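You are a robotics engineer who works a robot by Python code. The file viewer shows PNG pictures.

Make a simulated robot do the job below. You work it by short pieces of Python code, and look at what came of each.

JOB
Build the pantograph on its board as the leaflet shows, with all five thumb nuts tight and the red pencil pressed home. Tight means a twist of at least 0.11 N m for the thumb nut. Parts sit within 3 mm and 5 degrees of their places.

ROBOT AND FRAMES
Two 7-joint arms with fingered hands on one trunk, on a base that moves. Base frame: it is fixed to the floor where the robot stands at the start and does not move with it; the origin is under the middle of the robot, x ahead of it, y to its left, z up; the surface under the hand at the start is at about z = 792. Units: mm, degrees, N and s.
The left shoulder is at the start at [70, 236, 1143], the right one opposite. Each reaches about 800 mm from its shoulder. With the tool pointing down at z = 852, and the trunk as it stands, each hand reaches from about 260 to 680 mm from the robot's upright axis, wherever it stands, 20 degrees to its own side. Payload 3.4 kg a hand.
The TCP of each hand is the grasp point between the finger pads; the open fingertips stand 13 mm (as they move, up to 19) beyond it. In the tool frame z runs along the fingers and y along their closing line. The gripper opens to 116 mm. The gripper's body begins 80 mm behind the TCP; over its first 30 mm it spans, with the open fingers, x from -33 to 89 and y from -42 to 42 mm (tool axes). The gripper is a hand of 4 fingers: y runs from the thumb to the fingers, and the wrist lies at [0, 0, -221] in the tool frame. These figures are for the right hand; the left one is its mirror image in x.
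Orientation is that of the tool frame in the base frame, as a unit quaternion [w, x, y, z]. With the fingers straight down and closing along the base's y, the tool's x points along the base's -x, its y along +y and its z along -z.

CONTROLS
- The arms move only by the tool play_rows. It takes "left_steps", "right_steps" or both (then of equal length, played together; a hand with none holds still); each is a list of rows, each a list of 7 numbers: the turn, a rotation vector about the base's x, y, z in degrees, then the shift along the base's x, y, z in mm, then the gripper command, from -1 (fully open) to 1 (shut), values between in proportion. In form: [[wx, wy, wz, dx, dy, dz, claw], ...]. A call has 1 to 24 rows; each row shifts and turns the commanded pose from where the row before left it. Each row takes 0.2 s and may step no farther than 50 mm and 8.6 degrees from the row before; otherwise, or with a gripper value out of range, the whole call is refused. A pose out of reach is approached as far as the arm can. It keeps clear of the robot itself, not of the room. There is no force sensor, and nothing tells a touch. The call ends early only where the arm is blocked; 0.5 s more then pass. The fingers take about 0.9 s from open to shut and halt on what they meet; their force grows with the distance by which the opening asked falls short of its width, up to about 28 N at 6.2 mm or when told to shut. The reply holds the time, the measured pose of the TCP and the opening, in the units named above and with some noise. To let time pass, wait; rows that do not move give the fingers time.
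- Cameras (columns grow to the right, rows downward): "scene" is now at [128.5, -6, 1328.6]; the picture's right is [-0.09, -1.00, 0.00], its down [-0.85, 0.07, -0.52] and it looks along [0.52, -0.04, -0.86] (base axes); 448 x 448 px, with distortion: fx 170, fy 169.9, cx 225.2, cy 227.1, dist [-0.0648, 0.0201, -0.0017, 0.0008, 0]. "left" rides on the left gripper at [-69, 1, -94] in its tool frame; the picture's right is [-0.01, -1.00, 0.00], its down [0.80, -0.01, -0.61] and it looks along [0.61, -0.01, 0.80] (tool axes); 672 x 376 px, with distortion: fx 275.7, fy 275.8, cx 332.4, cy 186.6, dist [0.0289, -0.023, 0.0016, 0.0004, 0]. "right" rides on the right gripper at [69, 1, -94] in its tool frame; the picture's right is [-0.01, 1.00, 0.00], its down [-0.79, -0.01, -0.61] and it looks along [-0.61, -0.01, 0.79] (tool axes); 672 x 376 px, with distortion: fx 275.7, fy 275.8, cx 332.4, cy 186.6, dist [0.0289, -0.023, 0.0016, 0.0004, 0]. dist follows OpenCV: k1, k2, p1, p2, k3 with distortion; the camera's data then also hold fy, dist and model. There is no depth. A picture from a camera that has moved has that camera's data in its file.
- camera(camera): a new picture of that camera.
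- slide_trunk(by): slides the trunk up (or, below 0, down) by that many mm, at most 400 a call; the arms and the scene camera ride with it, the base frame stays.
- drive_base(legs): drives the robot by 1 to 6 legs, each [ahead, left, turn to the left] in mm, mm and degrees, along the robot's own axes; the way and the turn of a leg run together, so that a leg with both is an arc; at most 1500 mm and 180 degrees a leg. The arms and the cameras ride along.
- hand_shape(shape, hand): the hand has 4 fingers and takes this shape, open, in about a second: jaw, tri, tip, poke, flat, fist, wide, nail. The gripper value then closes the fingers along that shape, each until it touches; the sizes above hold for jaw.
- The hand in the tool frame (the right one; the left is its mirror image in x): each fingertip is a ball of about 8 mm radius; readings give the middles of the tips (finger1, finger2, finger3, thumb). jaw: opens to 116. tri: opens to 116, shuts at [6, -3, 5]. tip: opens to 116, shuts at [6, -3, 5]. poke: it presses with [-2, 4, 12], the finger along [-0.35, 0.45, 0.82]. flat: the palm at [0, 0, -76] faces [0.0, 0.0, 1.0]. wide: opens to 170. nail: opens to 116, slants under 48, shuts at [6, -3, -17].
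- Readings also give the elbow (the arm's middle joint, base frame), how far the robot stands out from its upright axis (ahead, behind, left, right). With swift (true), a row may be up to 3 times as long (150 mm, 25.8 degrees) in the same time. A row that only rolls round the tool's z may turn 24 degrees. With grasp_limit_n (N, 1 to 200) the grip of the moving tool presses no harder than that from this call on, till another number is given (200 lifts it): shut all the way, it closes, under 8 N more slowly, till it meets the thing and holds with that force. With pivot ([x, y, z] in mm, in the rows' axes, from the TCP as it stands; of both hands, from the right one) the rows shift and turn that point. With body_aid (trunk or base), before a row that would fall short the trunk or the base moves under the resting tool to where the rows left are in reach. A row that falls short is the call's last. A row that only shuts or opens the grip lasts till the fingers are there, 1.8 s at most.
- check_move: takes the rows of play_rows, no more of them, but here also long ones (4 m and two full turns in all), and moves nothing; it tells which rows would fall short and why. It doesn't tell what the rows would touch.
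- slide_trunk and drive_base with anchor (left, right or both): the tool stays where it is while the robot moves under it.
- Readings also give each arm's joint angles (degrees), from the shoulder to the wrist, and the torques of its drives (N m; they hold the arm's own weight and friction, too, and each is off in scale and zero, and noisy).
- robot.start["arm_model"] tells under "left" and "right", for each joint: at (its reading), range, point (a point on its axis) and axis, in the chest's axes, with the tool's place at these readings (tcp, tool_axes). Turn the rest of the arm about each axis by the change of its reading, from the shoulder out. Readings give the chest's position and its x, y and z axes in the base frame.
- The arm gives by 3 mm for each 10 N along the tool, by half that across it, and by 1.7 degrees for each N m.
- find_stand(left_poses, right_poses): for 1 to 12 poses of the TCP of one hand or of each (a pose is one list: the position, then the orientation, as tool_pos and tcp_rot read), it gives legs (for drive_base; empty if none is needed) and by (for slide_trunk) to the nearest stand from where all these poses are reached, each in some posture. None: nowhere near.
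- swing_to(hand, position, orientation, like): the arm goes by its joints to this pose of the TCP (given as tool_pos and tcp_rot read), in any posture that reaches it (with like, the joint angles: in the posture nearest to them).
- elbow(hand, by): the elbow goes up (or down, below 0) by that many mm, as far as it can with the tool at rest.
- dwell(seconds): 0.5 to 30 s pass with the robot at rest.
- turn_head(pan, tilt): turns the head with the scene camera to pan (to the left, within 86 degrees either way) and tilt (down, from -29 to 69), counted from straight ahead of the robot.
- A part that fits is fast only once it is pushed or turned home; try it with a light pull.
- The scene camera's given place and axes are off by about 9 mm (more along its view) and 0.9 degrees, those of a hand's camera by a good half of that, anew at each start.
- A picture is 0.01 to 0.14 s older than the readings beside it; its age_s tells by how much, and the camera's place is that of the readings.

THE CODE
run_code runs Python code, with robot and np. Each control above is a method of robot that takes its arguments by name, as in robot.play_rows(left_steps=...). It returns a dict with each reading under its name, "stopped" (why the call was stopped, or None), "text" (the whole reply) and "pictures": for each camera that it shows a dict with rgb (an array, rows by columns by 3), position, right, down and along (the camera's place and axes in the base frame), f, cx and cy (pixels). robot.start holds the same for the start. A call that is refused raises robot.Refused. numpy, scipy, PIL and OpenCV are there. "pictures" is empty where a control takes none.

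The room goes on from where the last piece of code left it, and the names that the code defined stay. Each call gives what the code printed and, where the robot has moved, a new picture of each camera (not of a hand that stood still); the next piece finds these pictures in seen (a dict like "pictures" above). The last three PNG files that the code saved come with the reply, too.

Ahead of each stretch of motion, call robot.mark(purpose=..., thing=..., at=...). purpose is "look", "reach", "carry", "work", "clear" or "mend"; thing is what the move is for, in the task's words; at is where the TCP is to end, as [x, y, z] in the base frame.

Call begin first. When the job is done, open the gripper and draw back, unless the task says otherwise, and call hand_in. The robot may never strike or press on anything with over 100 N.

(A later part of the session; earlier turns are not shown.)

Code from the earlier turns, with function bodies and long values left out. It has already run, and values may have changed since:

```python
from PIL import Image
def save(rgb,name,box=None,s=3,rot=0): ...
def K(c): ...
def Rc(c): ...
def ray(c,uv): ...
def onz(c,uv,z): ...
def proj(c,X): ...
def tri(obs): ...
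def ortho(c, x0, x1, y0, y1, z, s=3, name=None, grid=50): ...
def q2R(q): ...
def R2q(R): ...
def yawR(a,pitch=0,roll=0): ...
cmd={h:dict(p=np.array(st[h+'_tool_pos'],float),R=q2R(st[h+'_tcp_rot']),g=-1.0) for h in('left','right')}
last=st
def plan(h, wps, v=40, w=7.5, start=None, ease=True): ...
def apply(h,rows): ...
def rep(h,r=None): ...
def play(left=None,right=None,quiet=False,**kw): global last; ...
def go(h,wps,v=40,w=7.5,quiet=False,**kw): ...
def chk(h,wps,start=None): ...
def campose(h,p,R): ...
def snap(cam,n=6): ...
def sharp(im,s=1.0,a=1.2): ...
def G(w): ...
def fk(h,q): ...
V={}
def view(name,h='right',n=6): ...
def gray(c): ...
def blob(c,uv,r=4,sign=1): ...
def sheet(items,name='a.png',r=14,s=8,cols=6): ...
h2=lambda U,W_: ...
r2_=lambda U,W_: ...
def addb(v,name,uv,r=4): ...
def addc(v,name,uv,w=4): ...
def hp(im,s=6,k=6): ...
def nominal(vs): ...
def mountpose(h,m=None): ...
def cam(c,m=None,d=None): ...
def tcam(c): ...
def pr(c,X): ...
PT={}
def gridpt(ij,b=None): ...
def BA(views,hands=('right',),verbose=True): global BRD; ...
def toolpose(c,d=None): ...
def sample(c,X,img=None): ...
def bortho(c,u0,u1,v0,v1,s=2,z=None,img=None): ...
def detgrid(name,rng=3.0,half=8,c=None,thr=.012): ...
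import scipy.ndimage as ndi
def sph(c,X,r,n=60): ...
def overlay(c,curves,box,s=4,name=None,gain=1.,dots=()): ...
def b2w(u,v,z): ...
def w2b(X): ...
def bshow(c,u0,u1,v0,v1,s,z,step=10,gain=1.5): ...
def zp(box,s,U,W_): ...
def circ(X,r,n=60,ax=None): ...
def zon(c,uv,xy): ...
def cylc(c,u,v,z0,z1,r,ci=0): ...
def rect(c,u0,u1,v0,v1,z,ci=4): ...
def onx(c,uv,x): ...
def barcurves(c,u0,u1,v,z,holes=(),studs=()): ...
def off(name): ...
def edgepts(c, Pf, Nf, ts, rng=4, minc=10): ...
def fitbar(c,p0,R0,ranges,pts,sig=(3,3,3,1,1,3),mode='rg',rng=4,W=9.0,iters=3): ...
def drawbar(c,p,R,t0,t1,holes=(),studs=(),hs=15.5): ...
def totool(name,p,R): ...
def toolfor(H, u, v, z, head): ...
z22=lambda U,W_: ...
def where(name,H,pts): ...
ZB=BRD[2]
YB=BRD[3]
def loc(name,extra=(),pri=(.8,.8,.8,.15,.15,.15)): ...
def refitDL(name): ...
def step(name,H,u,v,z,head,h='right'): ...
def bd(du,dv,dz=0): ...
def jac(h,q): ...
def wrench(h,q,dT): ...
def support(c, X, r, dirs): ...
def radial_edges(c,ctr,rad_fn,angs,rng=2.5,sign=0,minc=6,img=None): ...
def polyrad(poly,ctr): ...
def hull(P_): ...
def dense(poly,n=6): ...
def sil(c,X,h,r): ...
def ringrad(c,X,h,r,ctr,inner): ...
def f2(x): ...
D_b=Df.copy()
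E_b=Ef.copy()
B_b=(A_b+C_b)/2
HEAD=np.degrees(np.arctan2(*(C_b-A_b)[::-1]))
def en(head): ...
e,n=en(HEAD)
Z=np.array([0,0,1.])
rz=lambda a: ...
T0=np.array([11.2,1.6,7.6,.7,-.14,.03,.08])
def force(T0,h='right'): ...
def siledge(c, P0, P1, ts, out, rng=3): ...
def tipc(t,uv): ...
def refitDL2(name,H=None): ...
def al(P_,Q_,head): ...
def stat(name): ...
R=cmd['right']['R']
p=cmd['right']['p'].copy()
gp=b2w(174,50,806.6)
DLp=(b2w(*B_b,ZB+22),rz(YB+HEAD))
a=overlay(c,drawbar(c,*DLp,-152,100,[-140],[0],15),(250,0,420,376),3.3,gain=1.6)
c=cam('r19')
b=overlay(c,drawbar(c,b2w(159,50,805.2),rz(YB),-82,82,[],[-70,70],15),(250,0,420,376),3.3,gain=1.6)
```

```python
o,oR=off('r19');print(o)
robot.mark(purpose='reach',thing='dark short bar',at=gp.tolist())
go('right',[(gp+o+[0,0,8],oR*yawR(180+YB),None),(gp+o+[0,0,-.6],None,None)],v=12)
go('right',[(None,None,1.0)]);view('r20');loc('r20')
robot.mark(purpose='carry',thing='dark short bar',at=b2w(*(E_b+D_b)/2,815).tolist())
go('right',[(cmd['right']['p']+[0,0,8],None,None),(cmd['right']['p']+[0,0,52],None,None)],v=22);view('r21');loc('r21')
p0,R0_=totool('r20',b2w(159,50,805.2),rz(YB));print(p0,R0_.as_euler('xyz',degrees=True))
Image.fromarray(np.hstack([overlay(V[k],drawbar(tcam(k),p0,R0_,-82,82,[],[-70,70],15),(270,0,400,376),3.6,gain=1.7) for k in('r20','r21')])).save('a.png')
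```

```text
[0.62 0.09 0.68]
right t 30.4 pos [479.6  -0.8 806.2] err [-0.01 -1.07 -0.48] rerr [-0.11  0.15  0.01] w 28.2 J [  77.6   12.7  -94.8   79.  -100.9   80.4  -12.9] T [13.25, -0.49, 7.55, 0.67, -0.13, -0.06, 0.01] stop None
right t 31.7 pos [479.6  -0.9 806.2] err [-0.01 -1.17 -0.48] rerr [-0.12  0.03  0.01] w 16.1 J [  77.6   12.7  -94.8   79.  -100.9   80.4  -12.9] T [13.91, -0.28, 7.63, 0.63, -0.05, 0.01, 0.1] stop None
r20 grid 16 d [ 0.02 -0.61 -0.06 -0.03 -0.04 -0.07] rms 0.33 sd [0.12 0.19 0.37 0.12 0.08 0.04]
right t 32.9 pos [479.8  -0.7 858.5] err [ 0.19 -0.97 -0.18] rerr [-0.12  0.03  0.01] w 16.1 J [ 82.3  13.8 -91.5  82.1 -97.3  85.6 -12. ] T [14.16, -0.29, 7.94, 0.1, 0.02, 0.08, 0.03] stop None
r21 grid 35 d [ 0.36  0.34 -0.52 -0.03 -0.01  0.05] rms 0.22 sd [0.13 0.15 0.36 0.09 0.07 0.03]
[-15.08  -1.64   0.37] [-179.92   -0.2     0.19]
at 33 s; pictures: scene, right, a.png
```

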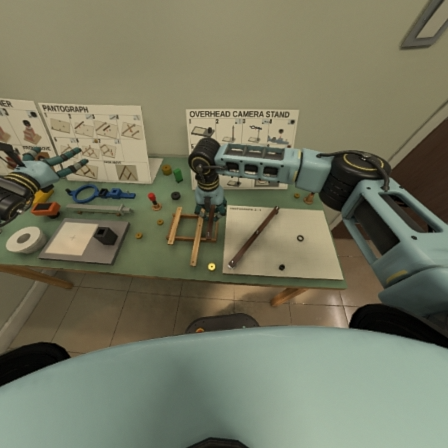

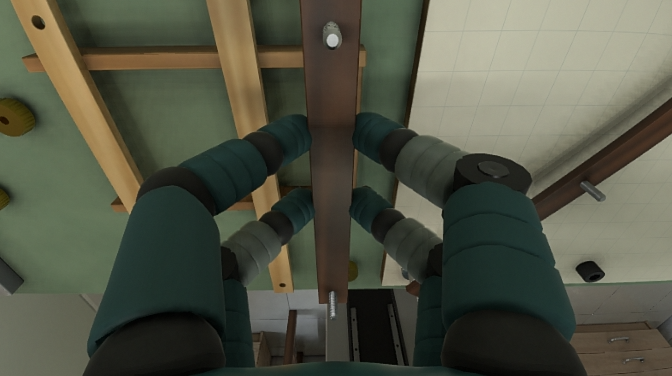

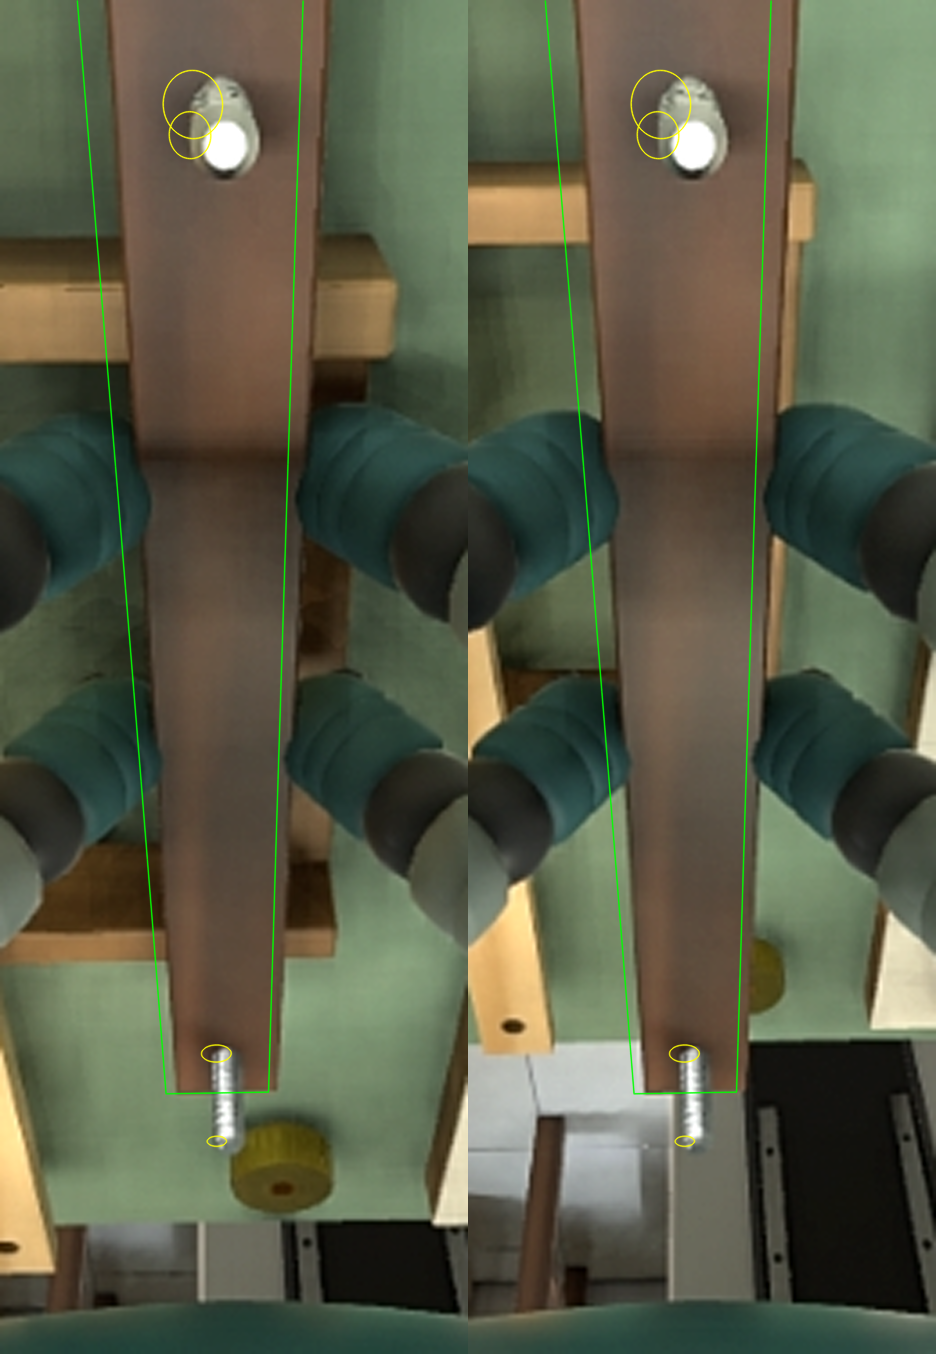

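```python
def refitDS(name,H,sig):
    t=tcam(name);tip=blob(t,zp((270,0),3.6,225,146),8,-1)
    return fitbar(t,*H,[(-78,-12),(3,26),(44,76)],[([70,0,15.1],tip)],sig=sig,W=8.85,rng=5)
HS=refitDS('r21',(p0+[0,2.2,0],R0_),(3,3,.3,1,.15,3));print(HS[0],HS[1].as_euler('xyz',degrees=True))
HEAD2=np.degrees(np.arctan2(*(D_b-E_b)[::-1]));M2=(E_b+D_b)/2
pT,RT=toolfor(HS,*M2,ZB+40,HEAD2);print(pT,HEAD2)
robot.mark(purpose='carry',thing='dark short bar',at=(pT-18*Z).tolist())
ymid=180+YB+HEAD2*.7
go('right',[([420,-130,868],yawR(180+YB+HEAD2*.45),None),(pT+[12,22,20],yawR(180+YB+HEAD2*.9),None),(pT+[.6,1,0],RT,None,20)],v=42);view('r22');loc('r22')
def statS(name,sig=(1,2,.3,1,1.5,2)):
    H2=refitDS(name,HS,sig);w=where(name,H2,[[-70,0,-22],[70,0,-22]]);print('pin',al(w[0],E_b,HEAD2),'foot',al(w[1],D_b,HEAD2));return H2
statS('r22',(1,2,.2,1,.1,2))
c=cam('r22');t=tcam('r22')
overlay(c,drawbar(t,*HS,-82,82,[],[-70,70],15)+cylc(c,*D_b,ZB,ZB+5,11.8,1)+cylc(c,*E_b,ZB,ZB+12,8.4,1),(200,0,470,376),3.3,'a.png',1.5);
```

```text
n 74 edge rms 0.3 pts [-0.06 -0.  ] x [-0.43 -0.2  -1.09  1.26 -0.03 -0.17] sd [0.11 0.03 0.37 0.31 0.15 0.04]
[-15.51   0.36  -0.72] [-178.66   -0.17    0.35]
[ 350.49 -271.36  830.39] -35.062335111074105
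right t 35.9 pos [ 350.5 -273.   830. ] err [-0.59 -2.64 -0.39] rerr [-0.03  0.13 -0.04] w 16.1 J [  75.8   76.4  -94.5  129.4 -104.3   79.5    8.9] T [7.93, 2.17, 6.73, 1.15, 0.03, 0.07, 0.09] stop None
r22 grid 30 d [ 0.87  0.06  0.05 -0.06 -0.    0.02] rms 0.28 sd [0.09 0.06 0.06 0.04 0.08 0.02]
n 82 edge rms 0.28 pts [0.01 0.  ] x [ 0.18 -0.    0.07 -0.08 -0.07  0.03] sd [0.09 0.03 0.18 0.28 0.13 0.04]
pin [ 1.82 -0.99 17.9 ] foot [ 1.77 -0.91 17.94]
at 36 s; pictures: scene, right, a.png
```

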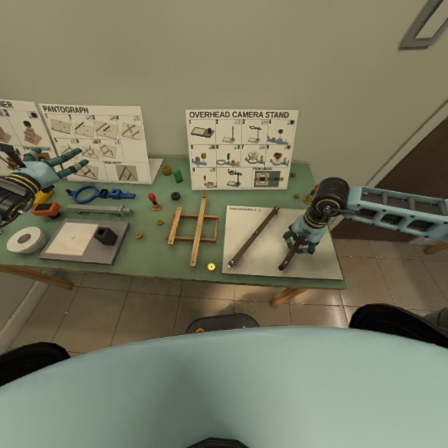

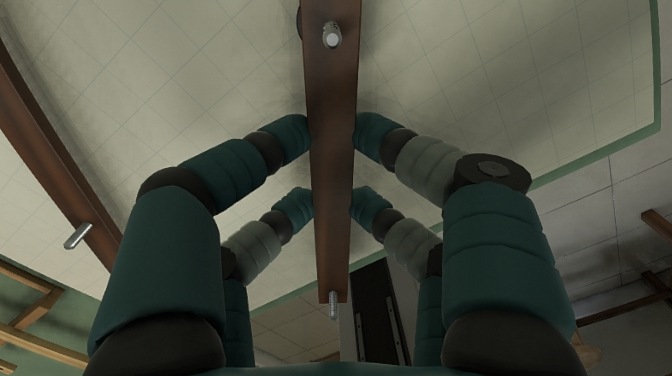

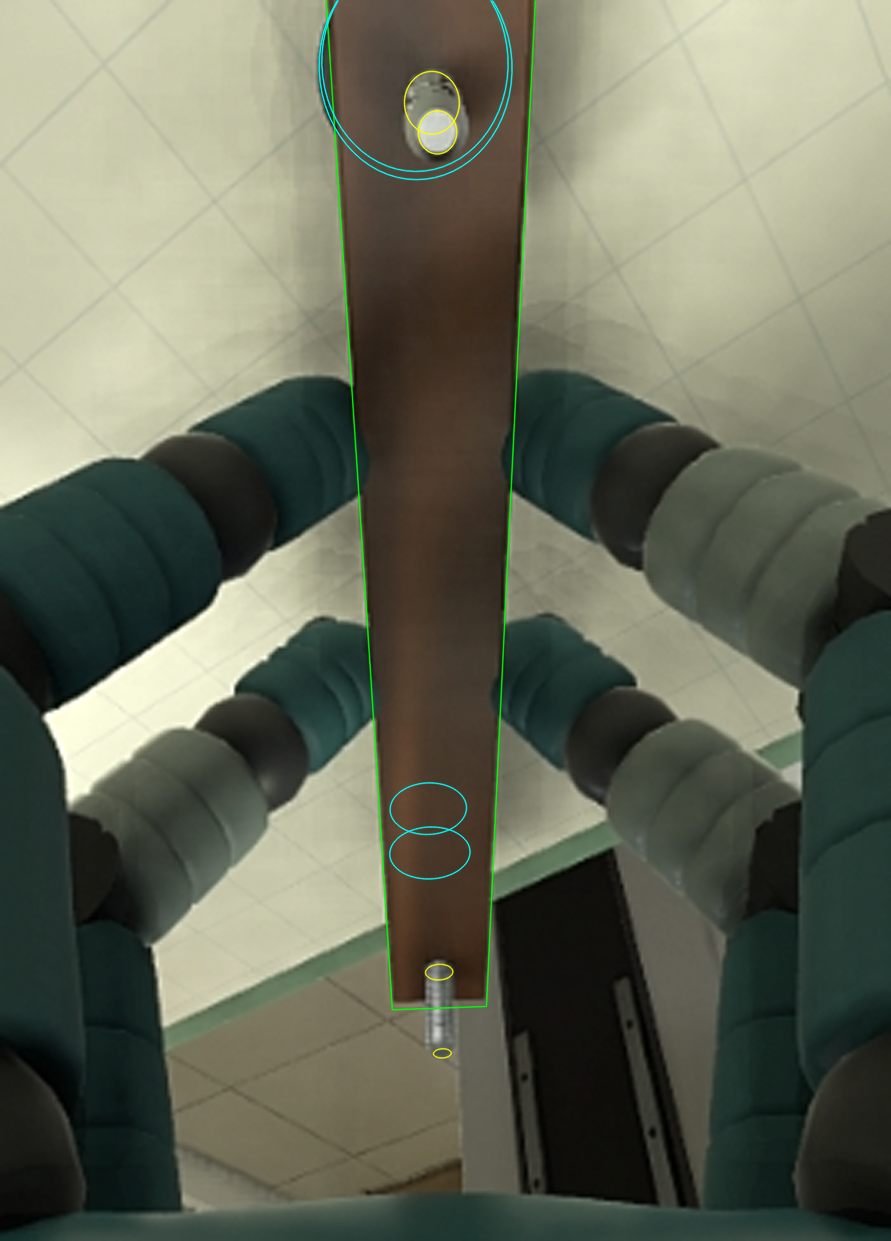

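```python
def refitDS(name,H,sig):
    t=tcam(name);tip=blob(t,zp((270,0),3.6,225,146),8,-1)
    return fitbar(t,*H,[(-78,-12),(3,26),(44,76)],[([70,0,15.1],tip)],sig=sig,W=8.94,rng=4)
HS=refitDS('r22',(HS[0]+[0,0,1.0],HS[1]),(3,3,.2,1,.1,3));print(HS[0])
e,n=en(HEAD2);T0=np.array(last['right_joint torques'])
p=cmd['right']['p'].copy()
go('right',[(p-1.8*e+1.0*n-3.8*Z,None,None)],v=2.5);view('r23');loc('r23');force(T0);statS('r23');
S4=snap('scene',10);save(sharp(S4['rgb']),'b.png',(262,235,312,280),16)
```

```text
n 82 edge rms 0.28 pts [0.01 0.  ] x [ 0.02 -0.01  0.06 -0.04 -0.07  0.03] sd [0.09 0.03 0.18 0.28 0.13 0.04]
[-15.49   0.35   0.34]
right t 36.8 pos [ 349.8 -270.4  827.4] err [-0.71 -2.02  0.81] rerr [-0.03  0.13 -0.04] w 16.1 J [  75.3   75.8  -94.8  129.5 -105.    79.2    9.7] T [6.95, 2.42, 6.57, 1.08, -0.16, 0.01, 0.13] stop None
r23 grid 30 d [ 0.62  0.13 -0.36 -0.04 -0.02  0.04] rms 0.28 sd [0.08 0.06 0.06 0.04 0.08 0.02]
F along,lat,z 0.4 1.1 2.1 M [-0.05  0.43  0.03]
n 79 edge rms 0.23 pts [0.01 0.  ] x [ 0.38  0.01  0.17 -0.09 -0.89  0.02] sd [0.18 0.03 0.25 0.27 0.37 0.04]
pin [-0.64  0.28 11.86] foot [-0.7   0.41 13.99]
at 37 s; pictures: scene, right, b.png
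```

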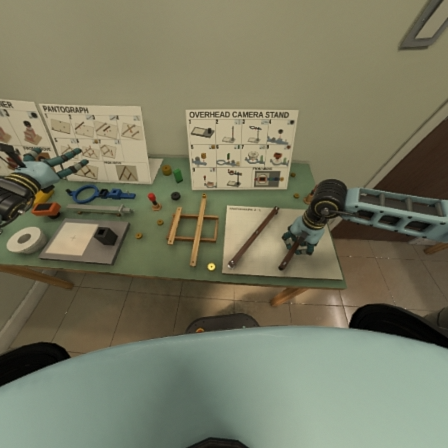

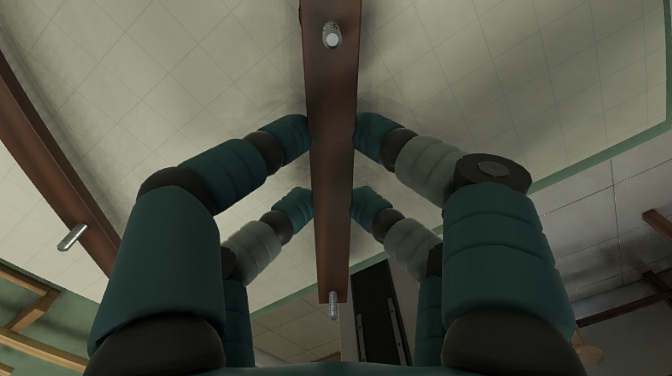

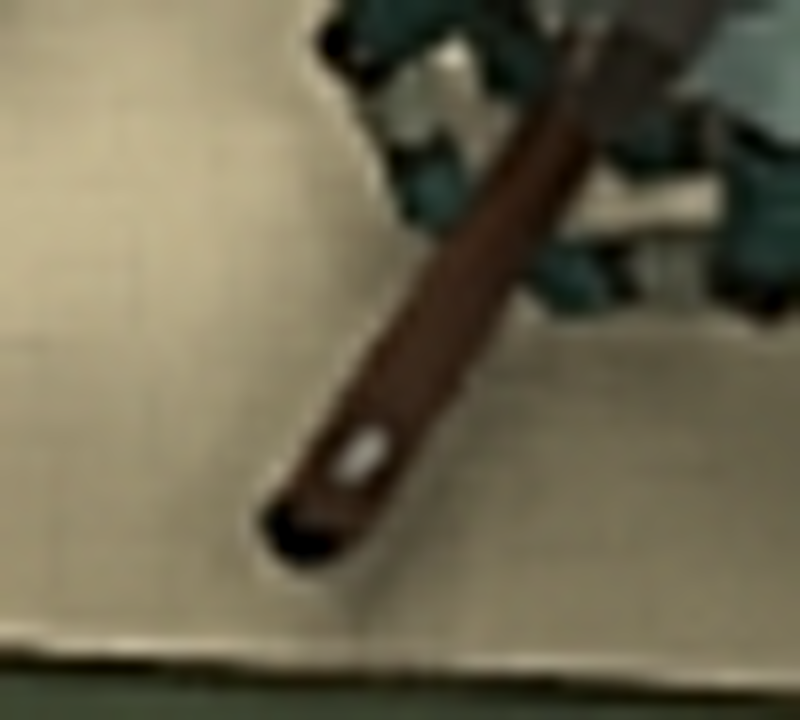

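```python
def endrow(name,cols,r0,r1):
    im=V[name]['rgb'].astype('f4');pf=(im[r0:r1,cols,0]/(im[r0:r1,cols,1]+1)).mean(1);g=np.abs(np.gradient(ndi.zoom(pf,8,order=3,grid_mode=True,mode='nearest')));return r0+(np.argmax(ndi.gaussian_filter1d(g,4))+.5)/8-.5
def statS(name):
    t=tcam(name);tip=blob(t,zp((270,0),3.6,225,146),8,-1);er=endrow(name,slice(321,327),294,312);q=pr(t,HS[0]+HS[1].apply([-82,0,0]))[0]
    H2=fitbar(t,*HS,[(-78,-12),(3,26),(44,76)],[([70,0,15.1],tip),([-82,0,0],[q[0],er])],sig=(1,2,.3,1,1.5,2),W=8.94)
    w=where(name,H2,[[-70,0,-22],[70,0,-22]]);print('end row',er,q[1],'pin',al(w[0],E_b,HEAD2),'foot',al(w[1],D_b,HEAD2));return H2
statS('r22');statS('r23')
p=cmd['right']['p'].copy()
go('right',[(p+.4*e-.3*n-6.3*Z,None,None)],v=2.2);view('r24');loc('r24');force(T0);statS('r24');
```

```text
n 82 edge rms 0.26 pts [ 0.01  0.02 -0.   -0.1 ] x [ 0.11  0.   -0.   -0.02 -0.26  0.01] sd [0.1  0.03 0.2  0.28 0.14 0.04]
end row 302.6875 303.2251802662453 pin [ 1.87 -1.02 16.61] foot [ 1.82 -0.92 17.25]
n 80 edge rms 0.26 pts [ 0.01  0.02  0.   -0.11] x [ 0.14  0.01 -0.07 -0.08 -0.3   0.  ] sd [0.1  0.03 0.21 0.27 0.14 0.04]
end row 302.6875 303.2251802662453 pin [-1.12  0.31 12.82] foot [-1.16  0.4  13.5 ]
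right t 37.8 pos [ 351.4 -270.8  819.2] err [ 0.82 -1.93 -1.09] rerr [0.01 0.24 0.06] w 16.1 J [  74.6   75.3  -95.2  128.7 -105.7   78.4    9.7] T [7.09, 2.39, 6.53, 0.85, -0.05, -0.18, 0.07] stop None
r24 grid 28 d [ 0.18  0.47  0.73 -0.09 -0.07 -0.02] rms 0.3 sd [0.07 0.06 0.06 0.04 0.08 0.02]
F along,lat,z -0.7 0.6 2.5 M [-0.36  0.19 -0.02]
n 81 edge rms 0.26 pts [ 0.    0.03  0.5  -0.14] x [ 0.17  0.07 -0.24 -0.08  0.46  0.16] sd [0.11 0.03 0.23 0.28 0.16 0.04]
end row 304.5625 303.2251802662453 pin [-0.86  0.88  7.87] foot [-0.91  1.41  6.57]
at 38 s; pictures: scene, right
```

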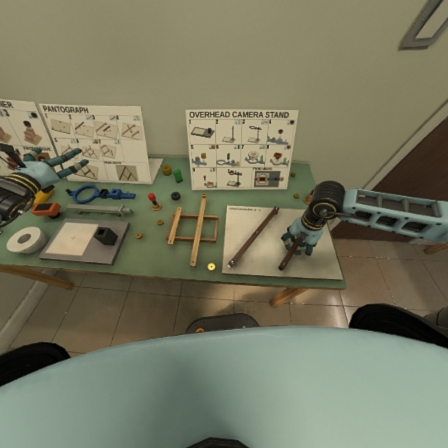

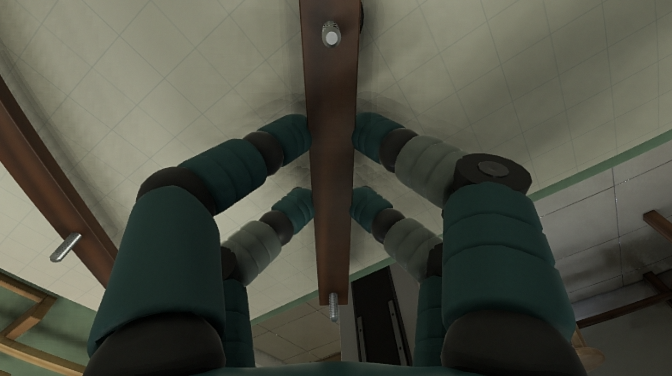

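```python
p=cmd['right']['p'].copy();R=cmd['right']['R']
go('right',[(p+.9*e-1.2*n,rz(-.1)*R,None)],v=1);view('r25');loc('r25');force(T0);statS('r25');
```

```text
right t 38.6 pos [ 351.1 -269.7  822.1] err [0.72 0.66 1.81] rerr [0.01 0.24 0.16] w 16.1 J [  74.6   75.5  -95.2  128.9 -105.8   78.4    9.6] T [7.27, 3.53, 6.8, 1.35, -0.13, 0.0, 0.07] stop None
r25 grid 29 d [ 0.59 -0.38 -0.84 -0.05 -0.09 -0.02] rms 0.31 sd [0.08 0.06 0.06 0.04 0.07 0.02]
F along,lat,z 0.4 5.8 -0.2 M [-0.82  1.12 -0.03]
n 82 edge rms 0.27 pts [ 0.01  0.02  0.01 -0.11] x [ 0.11  0.01 -0.03 -0.01 -0.22  0.01] sd [0.1  0.03 0.2  0.27 0.14 0.03]
end row 302.8125 303.2251802662453 pin [-0.23  0.27  6.76] foot [-0.27  0.41  7.26]
at 39 s; pictures: scene
```

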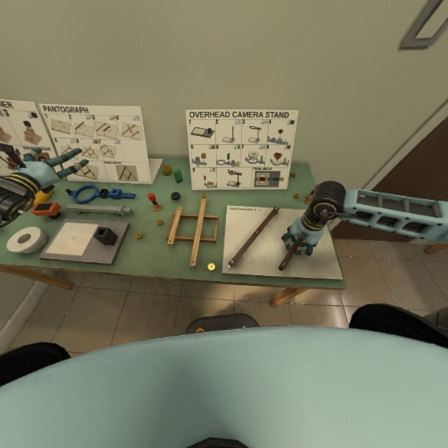

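```python
p=cmd['right']['p'].copy()
go('right',[(p+.15*e-.4*n-3.5*Z,None,None),(p+.15*e-.4*n-7.5*Z,None,None)],v=2);view('r26');loc('r26');force(T0);statS('r26');
```

```text
right t 39.6 pos [ 348.  -272.1  812.6] err [-2.21 -1.35 -0.19] rerr [0.01 0.23 0.06] w 15.3 J [  73.7   75.3  -95.7  128.4 -106.8   77.4    9.7] T [6.71, 2.46, 6.08, 1.18, -0.09, 0.08, 0.08] stop None
r26 grid 28 d [ 1.78  0.62  0.01  0.01 -0.12 -0.02] rms 0.3 sd [0.07 0.06 0.05 0.04 0.07 0.02]
F along,lat,z 0.8 1.8 2.8 M [-0.07  0.5  -0.02]
n 81 edge rms 0.26 pts [ 0.02  0.03  0.08 -0.15] x [ 0.14 -0.15 -0.24 -0.35 -0.26  0.15] sd [0.11 0.03 0.23 0.28 0.16 0.04]
end row 303.0625 303.2251802662453 pin [-0.55 -0.48 -0.54] foot [-0.59 -0.24 -0.05]
at 40 s; pictures: scene, right
```

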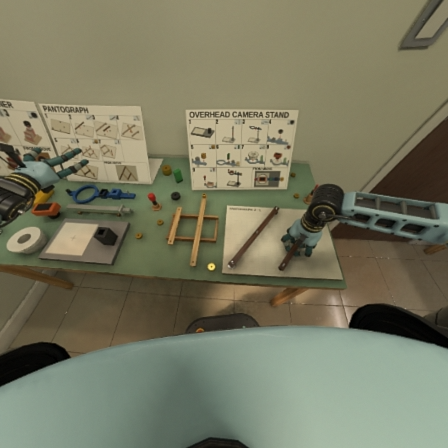

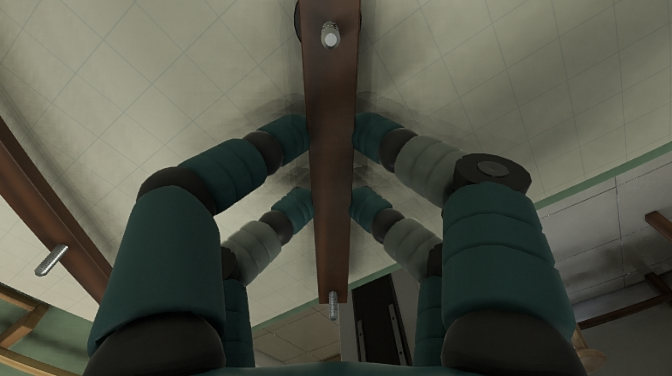

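```python
p=cmd['right']['p'].copy()
gp=b2w(172,184.7,806.8);print(gp)
Wl=[(p+50*Z,None,None),(gp+[0,-40,60],yawR(180+YB),None),(gp+25*Z,None,None),(gp,None,None)]
print(robot.check_move(right_steps=plan('right',Wl,v=60,w=20))['text'])
gp2=b2w(145,184.7,806.8);Wl=[(p+50*Z,None,None),(gp2+[0,-40,60],yawR(180+YB),None),(gp2+25*Z,None,None),(gp2,None,None)]
print(robot.check_move(right_steps=plan('right',Wl,v=60,w=20))['text'])
S5=snap('scene',12);save(sharp(S5['rgb']),'a.png',(270,150,340,215),14)
save(sharp(S5['rgb']),'b.png',(120,190,350,290),6.6)
```

```text
[499.38 133.35 806.8 ]
right hand would fall short: row 10 (row 10: the arm would meet the robot's body; short by 27.0 mm and 0.0 degrees; the last pose is in reach with the trunk moved by -50.0 mm; with body_aid the robot looks for a place from which the rows are in reach)
right fingertips at the last pose, as now bent (base frame): [[515.0, 115.0, 803.0], [477.0, 121.0, 803.0], [482.0, 149.0, 803.0], [519.0, 143.0, 803.0]]
every row is in reach
right fingertips at the last pose, as now bent (base frame): [[488.0, 120.0, 803.0], [451.0, 126.0, 803.0], [455.0, 154.0, 803.0], [493.0, 148.0, 803.0]]
at 40 s; pictures: scene, a.png, b.png
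```

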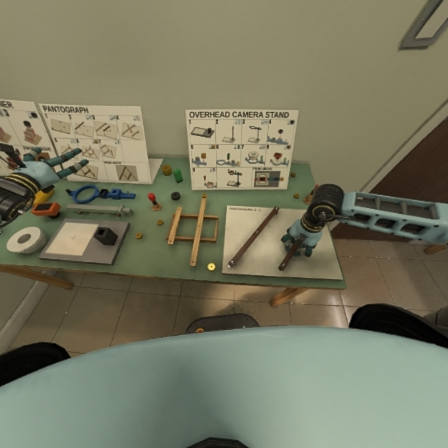

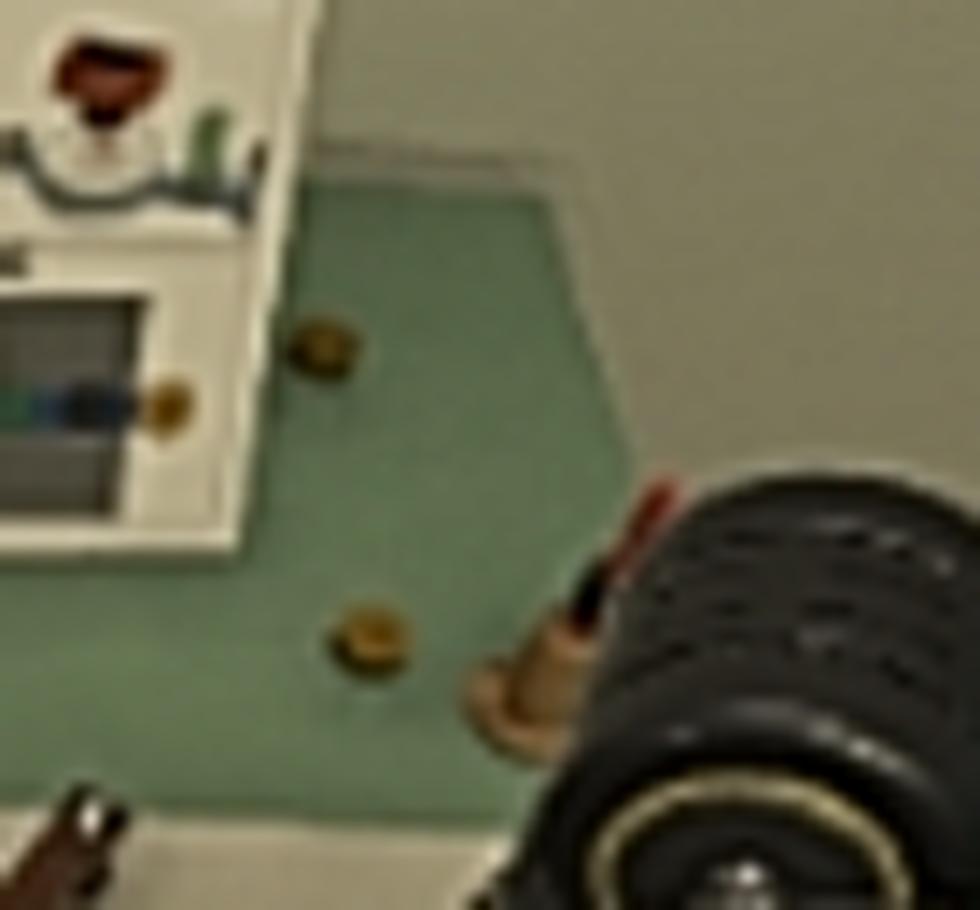

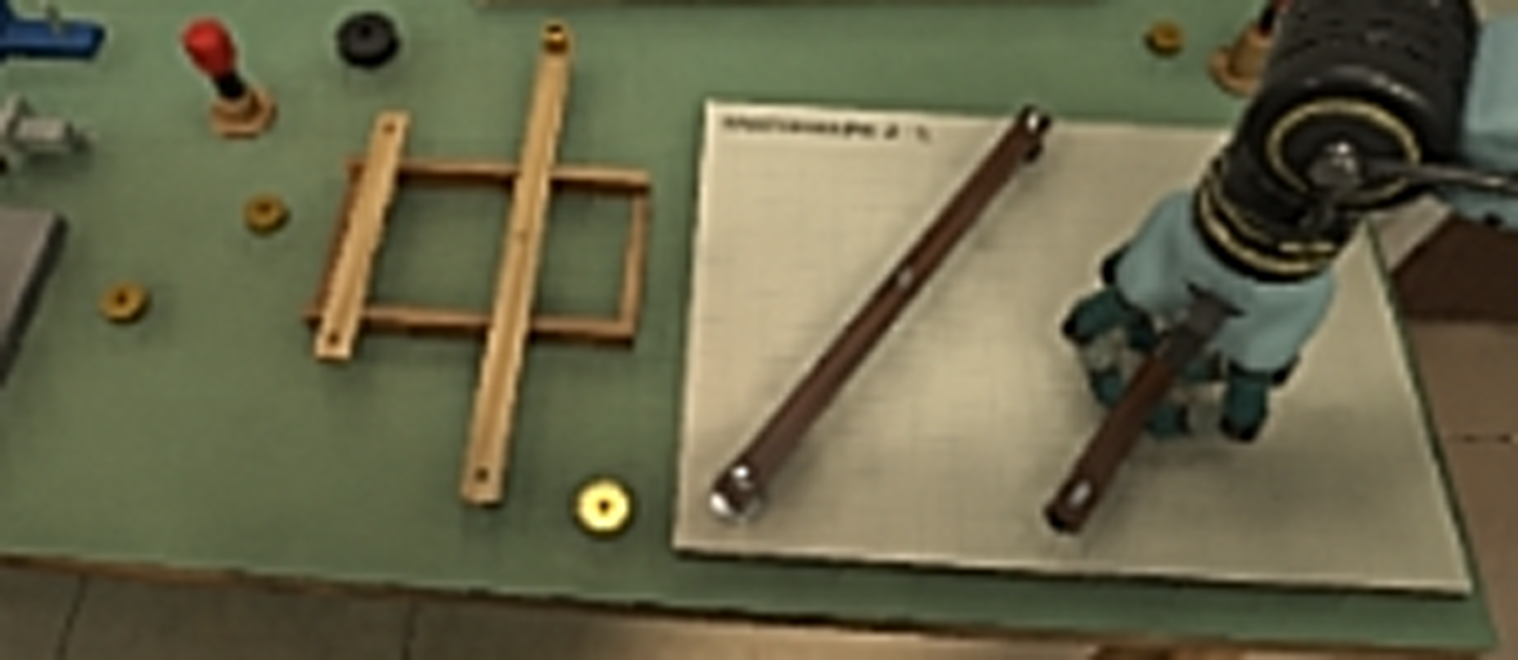

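```python
p=cmd['right']['p'].copy()
robot.mark(purpose='work',thing='dark short bar',at=(p-2*Z).tolist())
go('right',[(p-2*Z,None,None)],v=3);force(T0)
robot.mark(purpose='clear',thing='dark short bar',at=(p+50*Z).tolist())
go('right',[(p,None,G(28))],quiet=True)
go('right',[(p+50*Z,None,None)],v=25);view('r27');loc('r27')
robot.mark(purpose='reach',thing='light short bar',at=gp.tolist())
go('right',[(gp+[1,0,76],yawR(180+YB),None)],v=45);view('r28');loc('r28')
def trunk(by,**kw):
    global last
    z0=last['chest position'][2];last=robot.slide_trunk(by=by,**kw)
    for h in cmd:
        if kw.get('anchor') not in(h,'both'): cmd[h]['p']=cmd[h]['p']+[0,0,by]
        rep(h)
    print(last['chest position'],z0)
c=cam('r27');a=overlay(c,drawbar(c,b2w(*M2,ZB+22),rz(YB+HEAD2),-82,82,[],[-70,70],15)+cylc(c,*D_b,ZB,ZB+5,11.8,1),(250,0,420,376),3.3,gain=1.6)
c=cam('r28');b=overlay(c,drawbar(c,b2w(159,184.7,805.2),rz(YB),-82,82,[-70,70]),(250,0,420,376),3.3,gain=1.6)
Image.fromarray(np.hstack([a,b])).save('a.png')
```

```text
right t 40.1 pos [ 347.9 -272.2  812.3] err [-2.31 -1.45  1.51] rerr [-0.07  0.02 -0.05] w 15.3 J [  73.6   75.3  -95.7  128.4 -106.9   77.2    9.7] T [5.45, 3.51, 4.64, 0.76, 0.06, 0.0, -0.03] stop None
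F along,lat,z -0.2 6.0 6.6 M [-1.04  0.87 -0.12]
right t 41.8 pos [ 347.9 -272.6  861.4] err [-2.31 -1.85 -1.39] rerr [-0.07  0.02  0.06] w 30.0 J [  77.9   78.   -90.6  132.  -100.2   83.8    8.9] T [7.66, 2.18, 7.01, 0.45, 0.03, 0.15, 0.02] stop None
r27 grid 36 d [ 0.97  0.05  0.06 -0.01 -0.07  0.01] rms 0.26 sd [0.14 0.09 0.08 0.06 0.09 0.02]
right t 45.1 pos [501.7 135.5 883.5] err [1.32 2.15 0.7 ] rerr [-0.11  0.01 -0.09] w 30.0 J [ 84.8 -21.7 -89.3  35.8 -95.1  87.5 -22.7] T [13.54, 0.01, 4.48, 0.66, 0.01, 0.01, 0.11] stop None
r28 grid 15 d [-0.29 -0.11  0.48 -0.12  0.01  0.13] rms 0.27 sd [0.39 0.46 0.59 0.12 0.1  0.08]
at 45 s; pictures: scene, right, a.png
```

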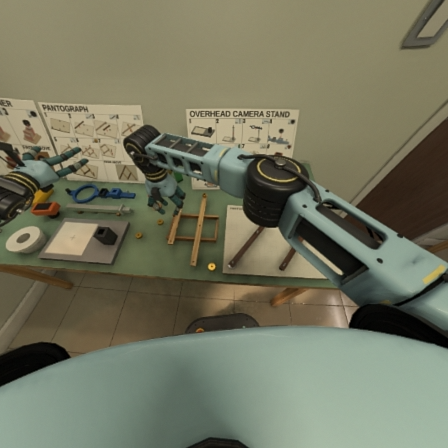

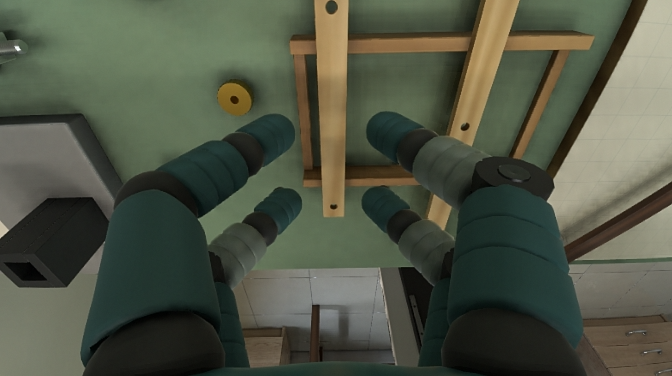

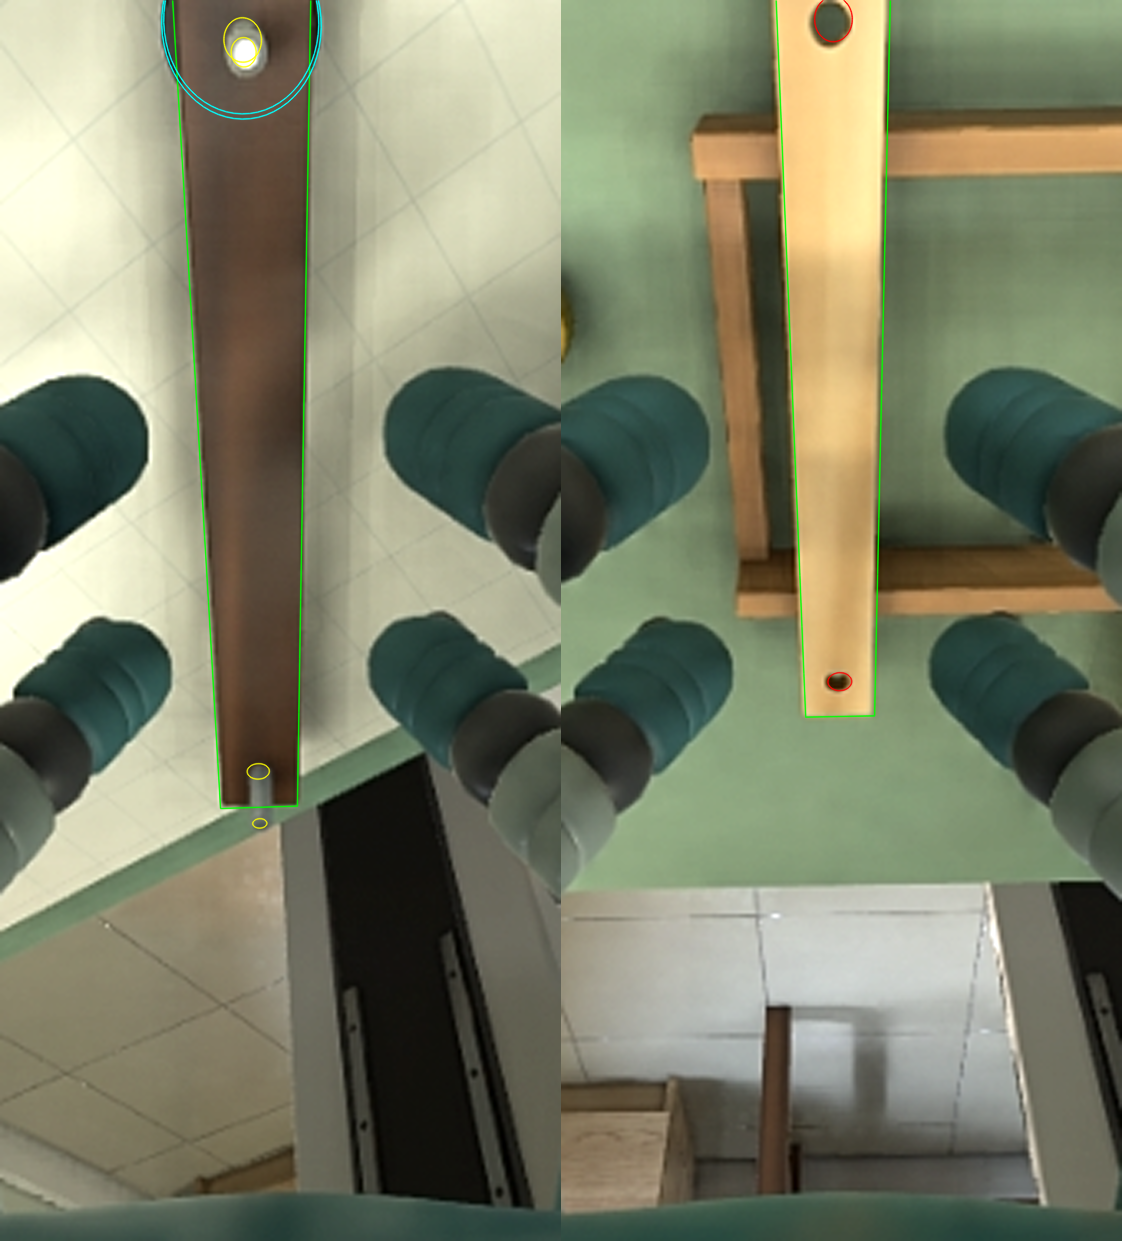

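```python
robot.mark(purpose='reach',thing='light short bar',at=gp.tolist())
trunk(-50);view('r29')
c=cam('r29');ex=[(PT['N2'],blob(c,pr(c,PT['N2'])[0],6))];loc('r29',ex)
c=cam('r29');print(w2b(toolpose(V['r29'])[0]),off('r29')[0])
overlay(c,drawbar(c,b2w(159,184.9,805.2),rz(YB),-82,82,[-70,70]),(150,0,520,376),3,'a.png',gain=1.4);
```

```text
left t 46.3 pos [646.6 464.1 958.3] err [ 1.6 -0.9  3.3] rerr [-0.07  0.32 -0.2 ] w 116.1 J [  26.5   76.9  -35.3   88.9 -150.6   -1.8  -41.3] T [7.3, 7.45, 7.13, 0.97, -0.03, -0.73, -0.03] stop None
right t 46.3 pos [500.2 134.7 834.5] err [-0.18  1.35  1.7 ] rerr [-0.11  0.01 -0.09] w 30.0 J [ 84.6 -21.6 -89.2  36.2 -95.4  87.5 -22.5] T [13.14, -0.96, 4.65, 0.08, -0.13, -0.1, 0.06] stop None
[4.2, 2.7, 1097.0] 1142.9
r29 grid 5 d [ 0.8   0.7   0.08 -0.01 -0.01 -0.02] rms 0.16 sd [0.18 0.33 0.35 0.12 0.13 0.07]
[173.24 186.52 835.02] [-0.53 -1.59 -2.22]
at 46 s; pictures: scene, right, left, a.png
```

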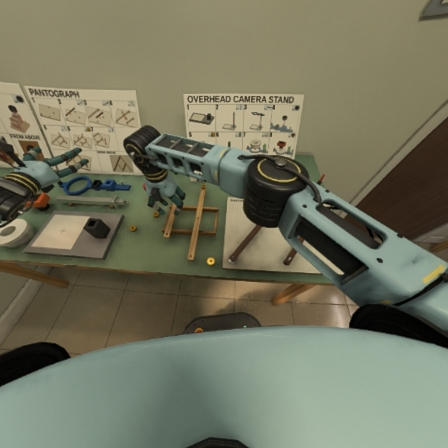

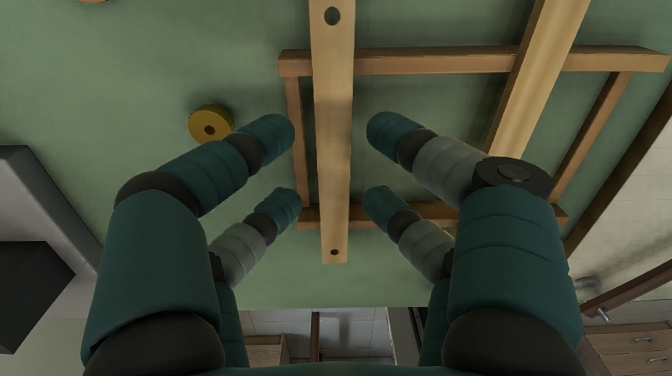

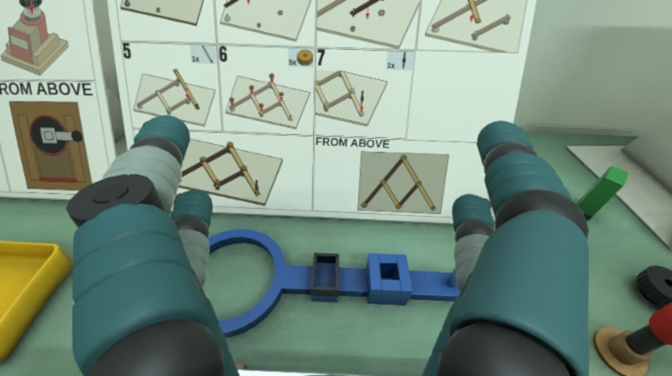

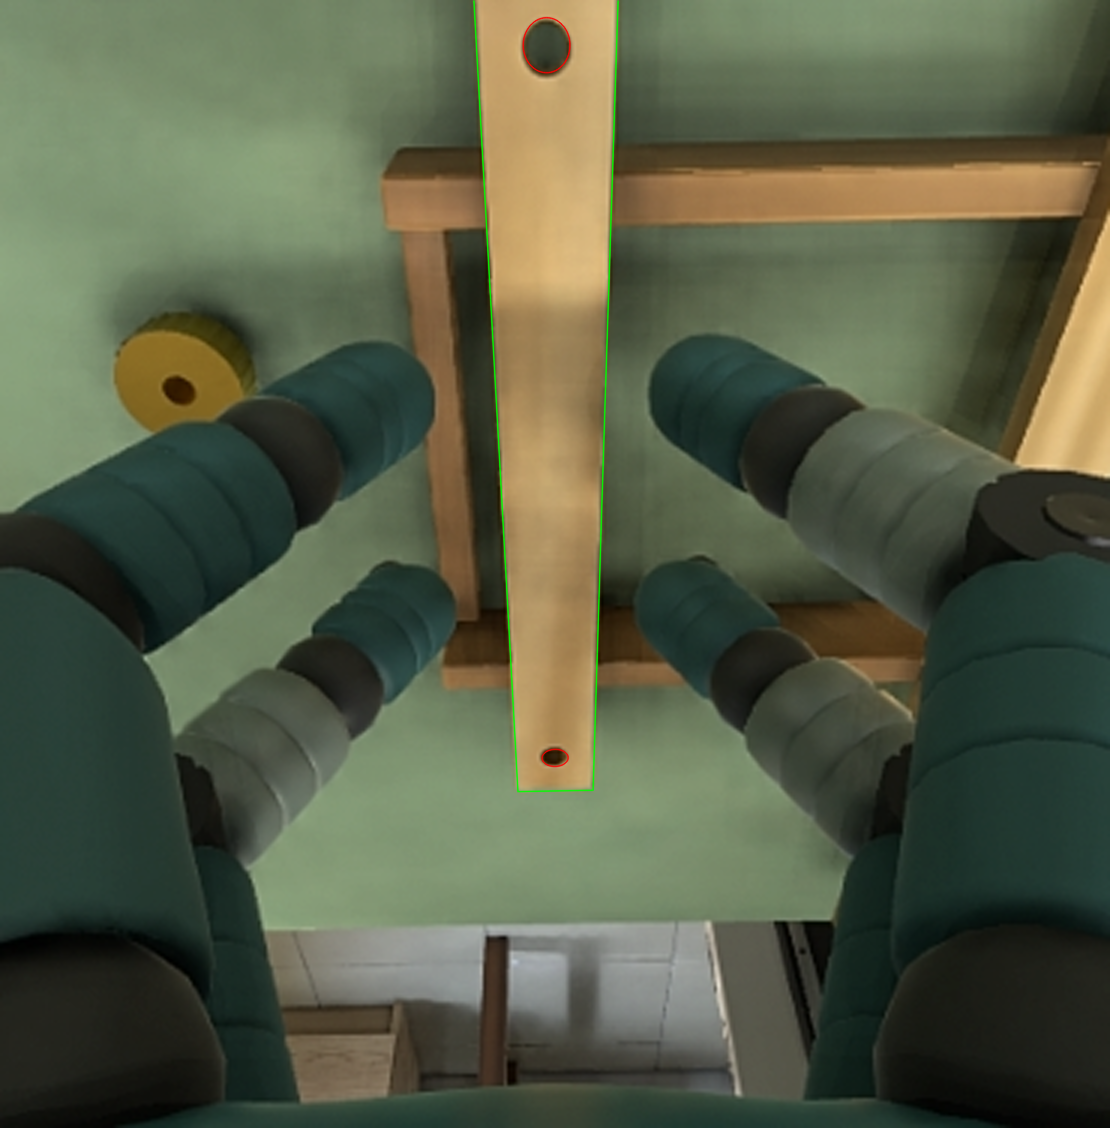

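```python
o,oR=off('r29');gp=b2w(172,184.9,806.6)
go('right',[(gp+o+[0,0,8],oR*yawR(180+YB),None),(gp+o,None,None)],v=14)
go('right',[(None,None,1.0)]);view('r30')
c=cam('r30');loc('r30',[(PT['N2'],blob(c,pr(c,PT['N2'])[0],7))])
M3=(E_b+B_b)/2;HEAD3=np.degrees(np.arctan2(*(B_b-E_b)[::-1]));print(HEAD3,np.linalg.norm(B_b-E_b))
robot.mark(purpose='carry',thing='light short bar',at=b2w(*M3,820).tolist())
p=cmd['right']['p'].copy()
go('right',[(p+[0,0,8],None,None),(p+[-6,-10,52],None,None)],v=23);view('r31');loc('r31')
p0,R0_=totool('r30',b2w(159,184.9,805.2),rz(YB));print(p0,R0_.as_euler('xyz',degrees=True))
Image.fromarray(np.hstack([overlay(V[k],drawbar(tcam(k),p0,R0_,-82,82,[-70,70]),(270,0,400,376),3.6,gain=1.3) for k in('r30','r31')])).save('a.png')
```

```text
right t 47.3 pos [498.9 134.  806.1] err [0.02 2.04 1.72] rerr [-0.21  0.02 -0.17] w 30.0 J [ 81.5 -21.9 -91.   35.1 -96.5  84.7 -23. ] T [13.19, -1.7, 4.36, 0.42, -0.17, -0.14, 0.14] stop None
right t 48.9 pos [499.  134.1 806. ] err [0.12 2.14 1.62] rerr [-0.21  0.02 -0.17] w 17.7 J [ 81.4 -21.6 -91.   35.8 -96.5  84.7 -22.7] T [13.33, -1.48, 4.77, 0.19, -0.01, 0.0, 0.07] stop None
r30 grid 1 d [-0.34 -0.14  0.06  0.    0.    0.01] rms 0.0 sd [0.34 0.46 0.63 0.15 0.15 0.15]
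34.90255535586729 139.87813613966216
right t 50.0 pos [493.3 122.9 859.8] err [0.42 0.94 3.42] rerr [-0.11 -0.1  -0.17] w 17.7 J [ 86.9 -15.4 -88.   47.4 -94.3  89.8 -17.6] T [14.12, -0.39, 6.1, 0.06, 0.02, 0.07, 0.07] stop None
r31 grid 9 d [-0.07  0.17 -0.53  0.04 -0.05 -0.  ] rms 0.22 sd [0.47 0.52 0.56 0.13 0.12 0.11]
[-12.62  -0.62   0.67] [-179.89    0.     -0.08]
at 50 s; pictures: scene, right, a.png
```

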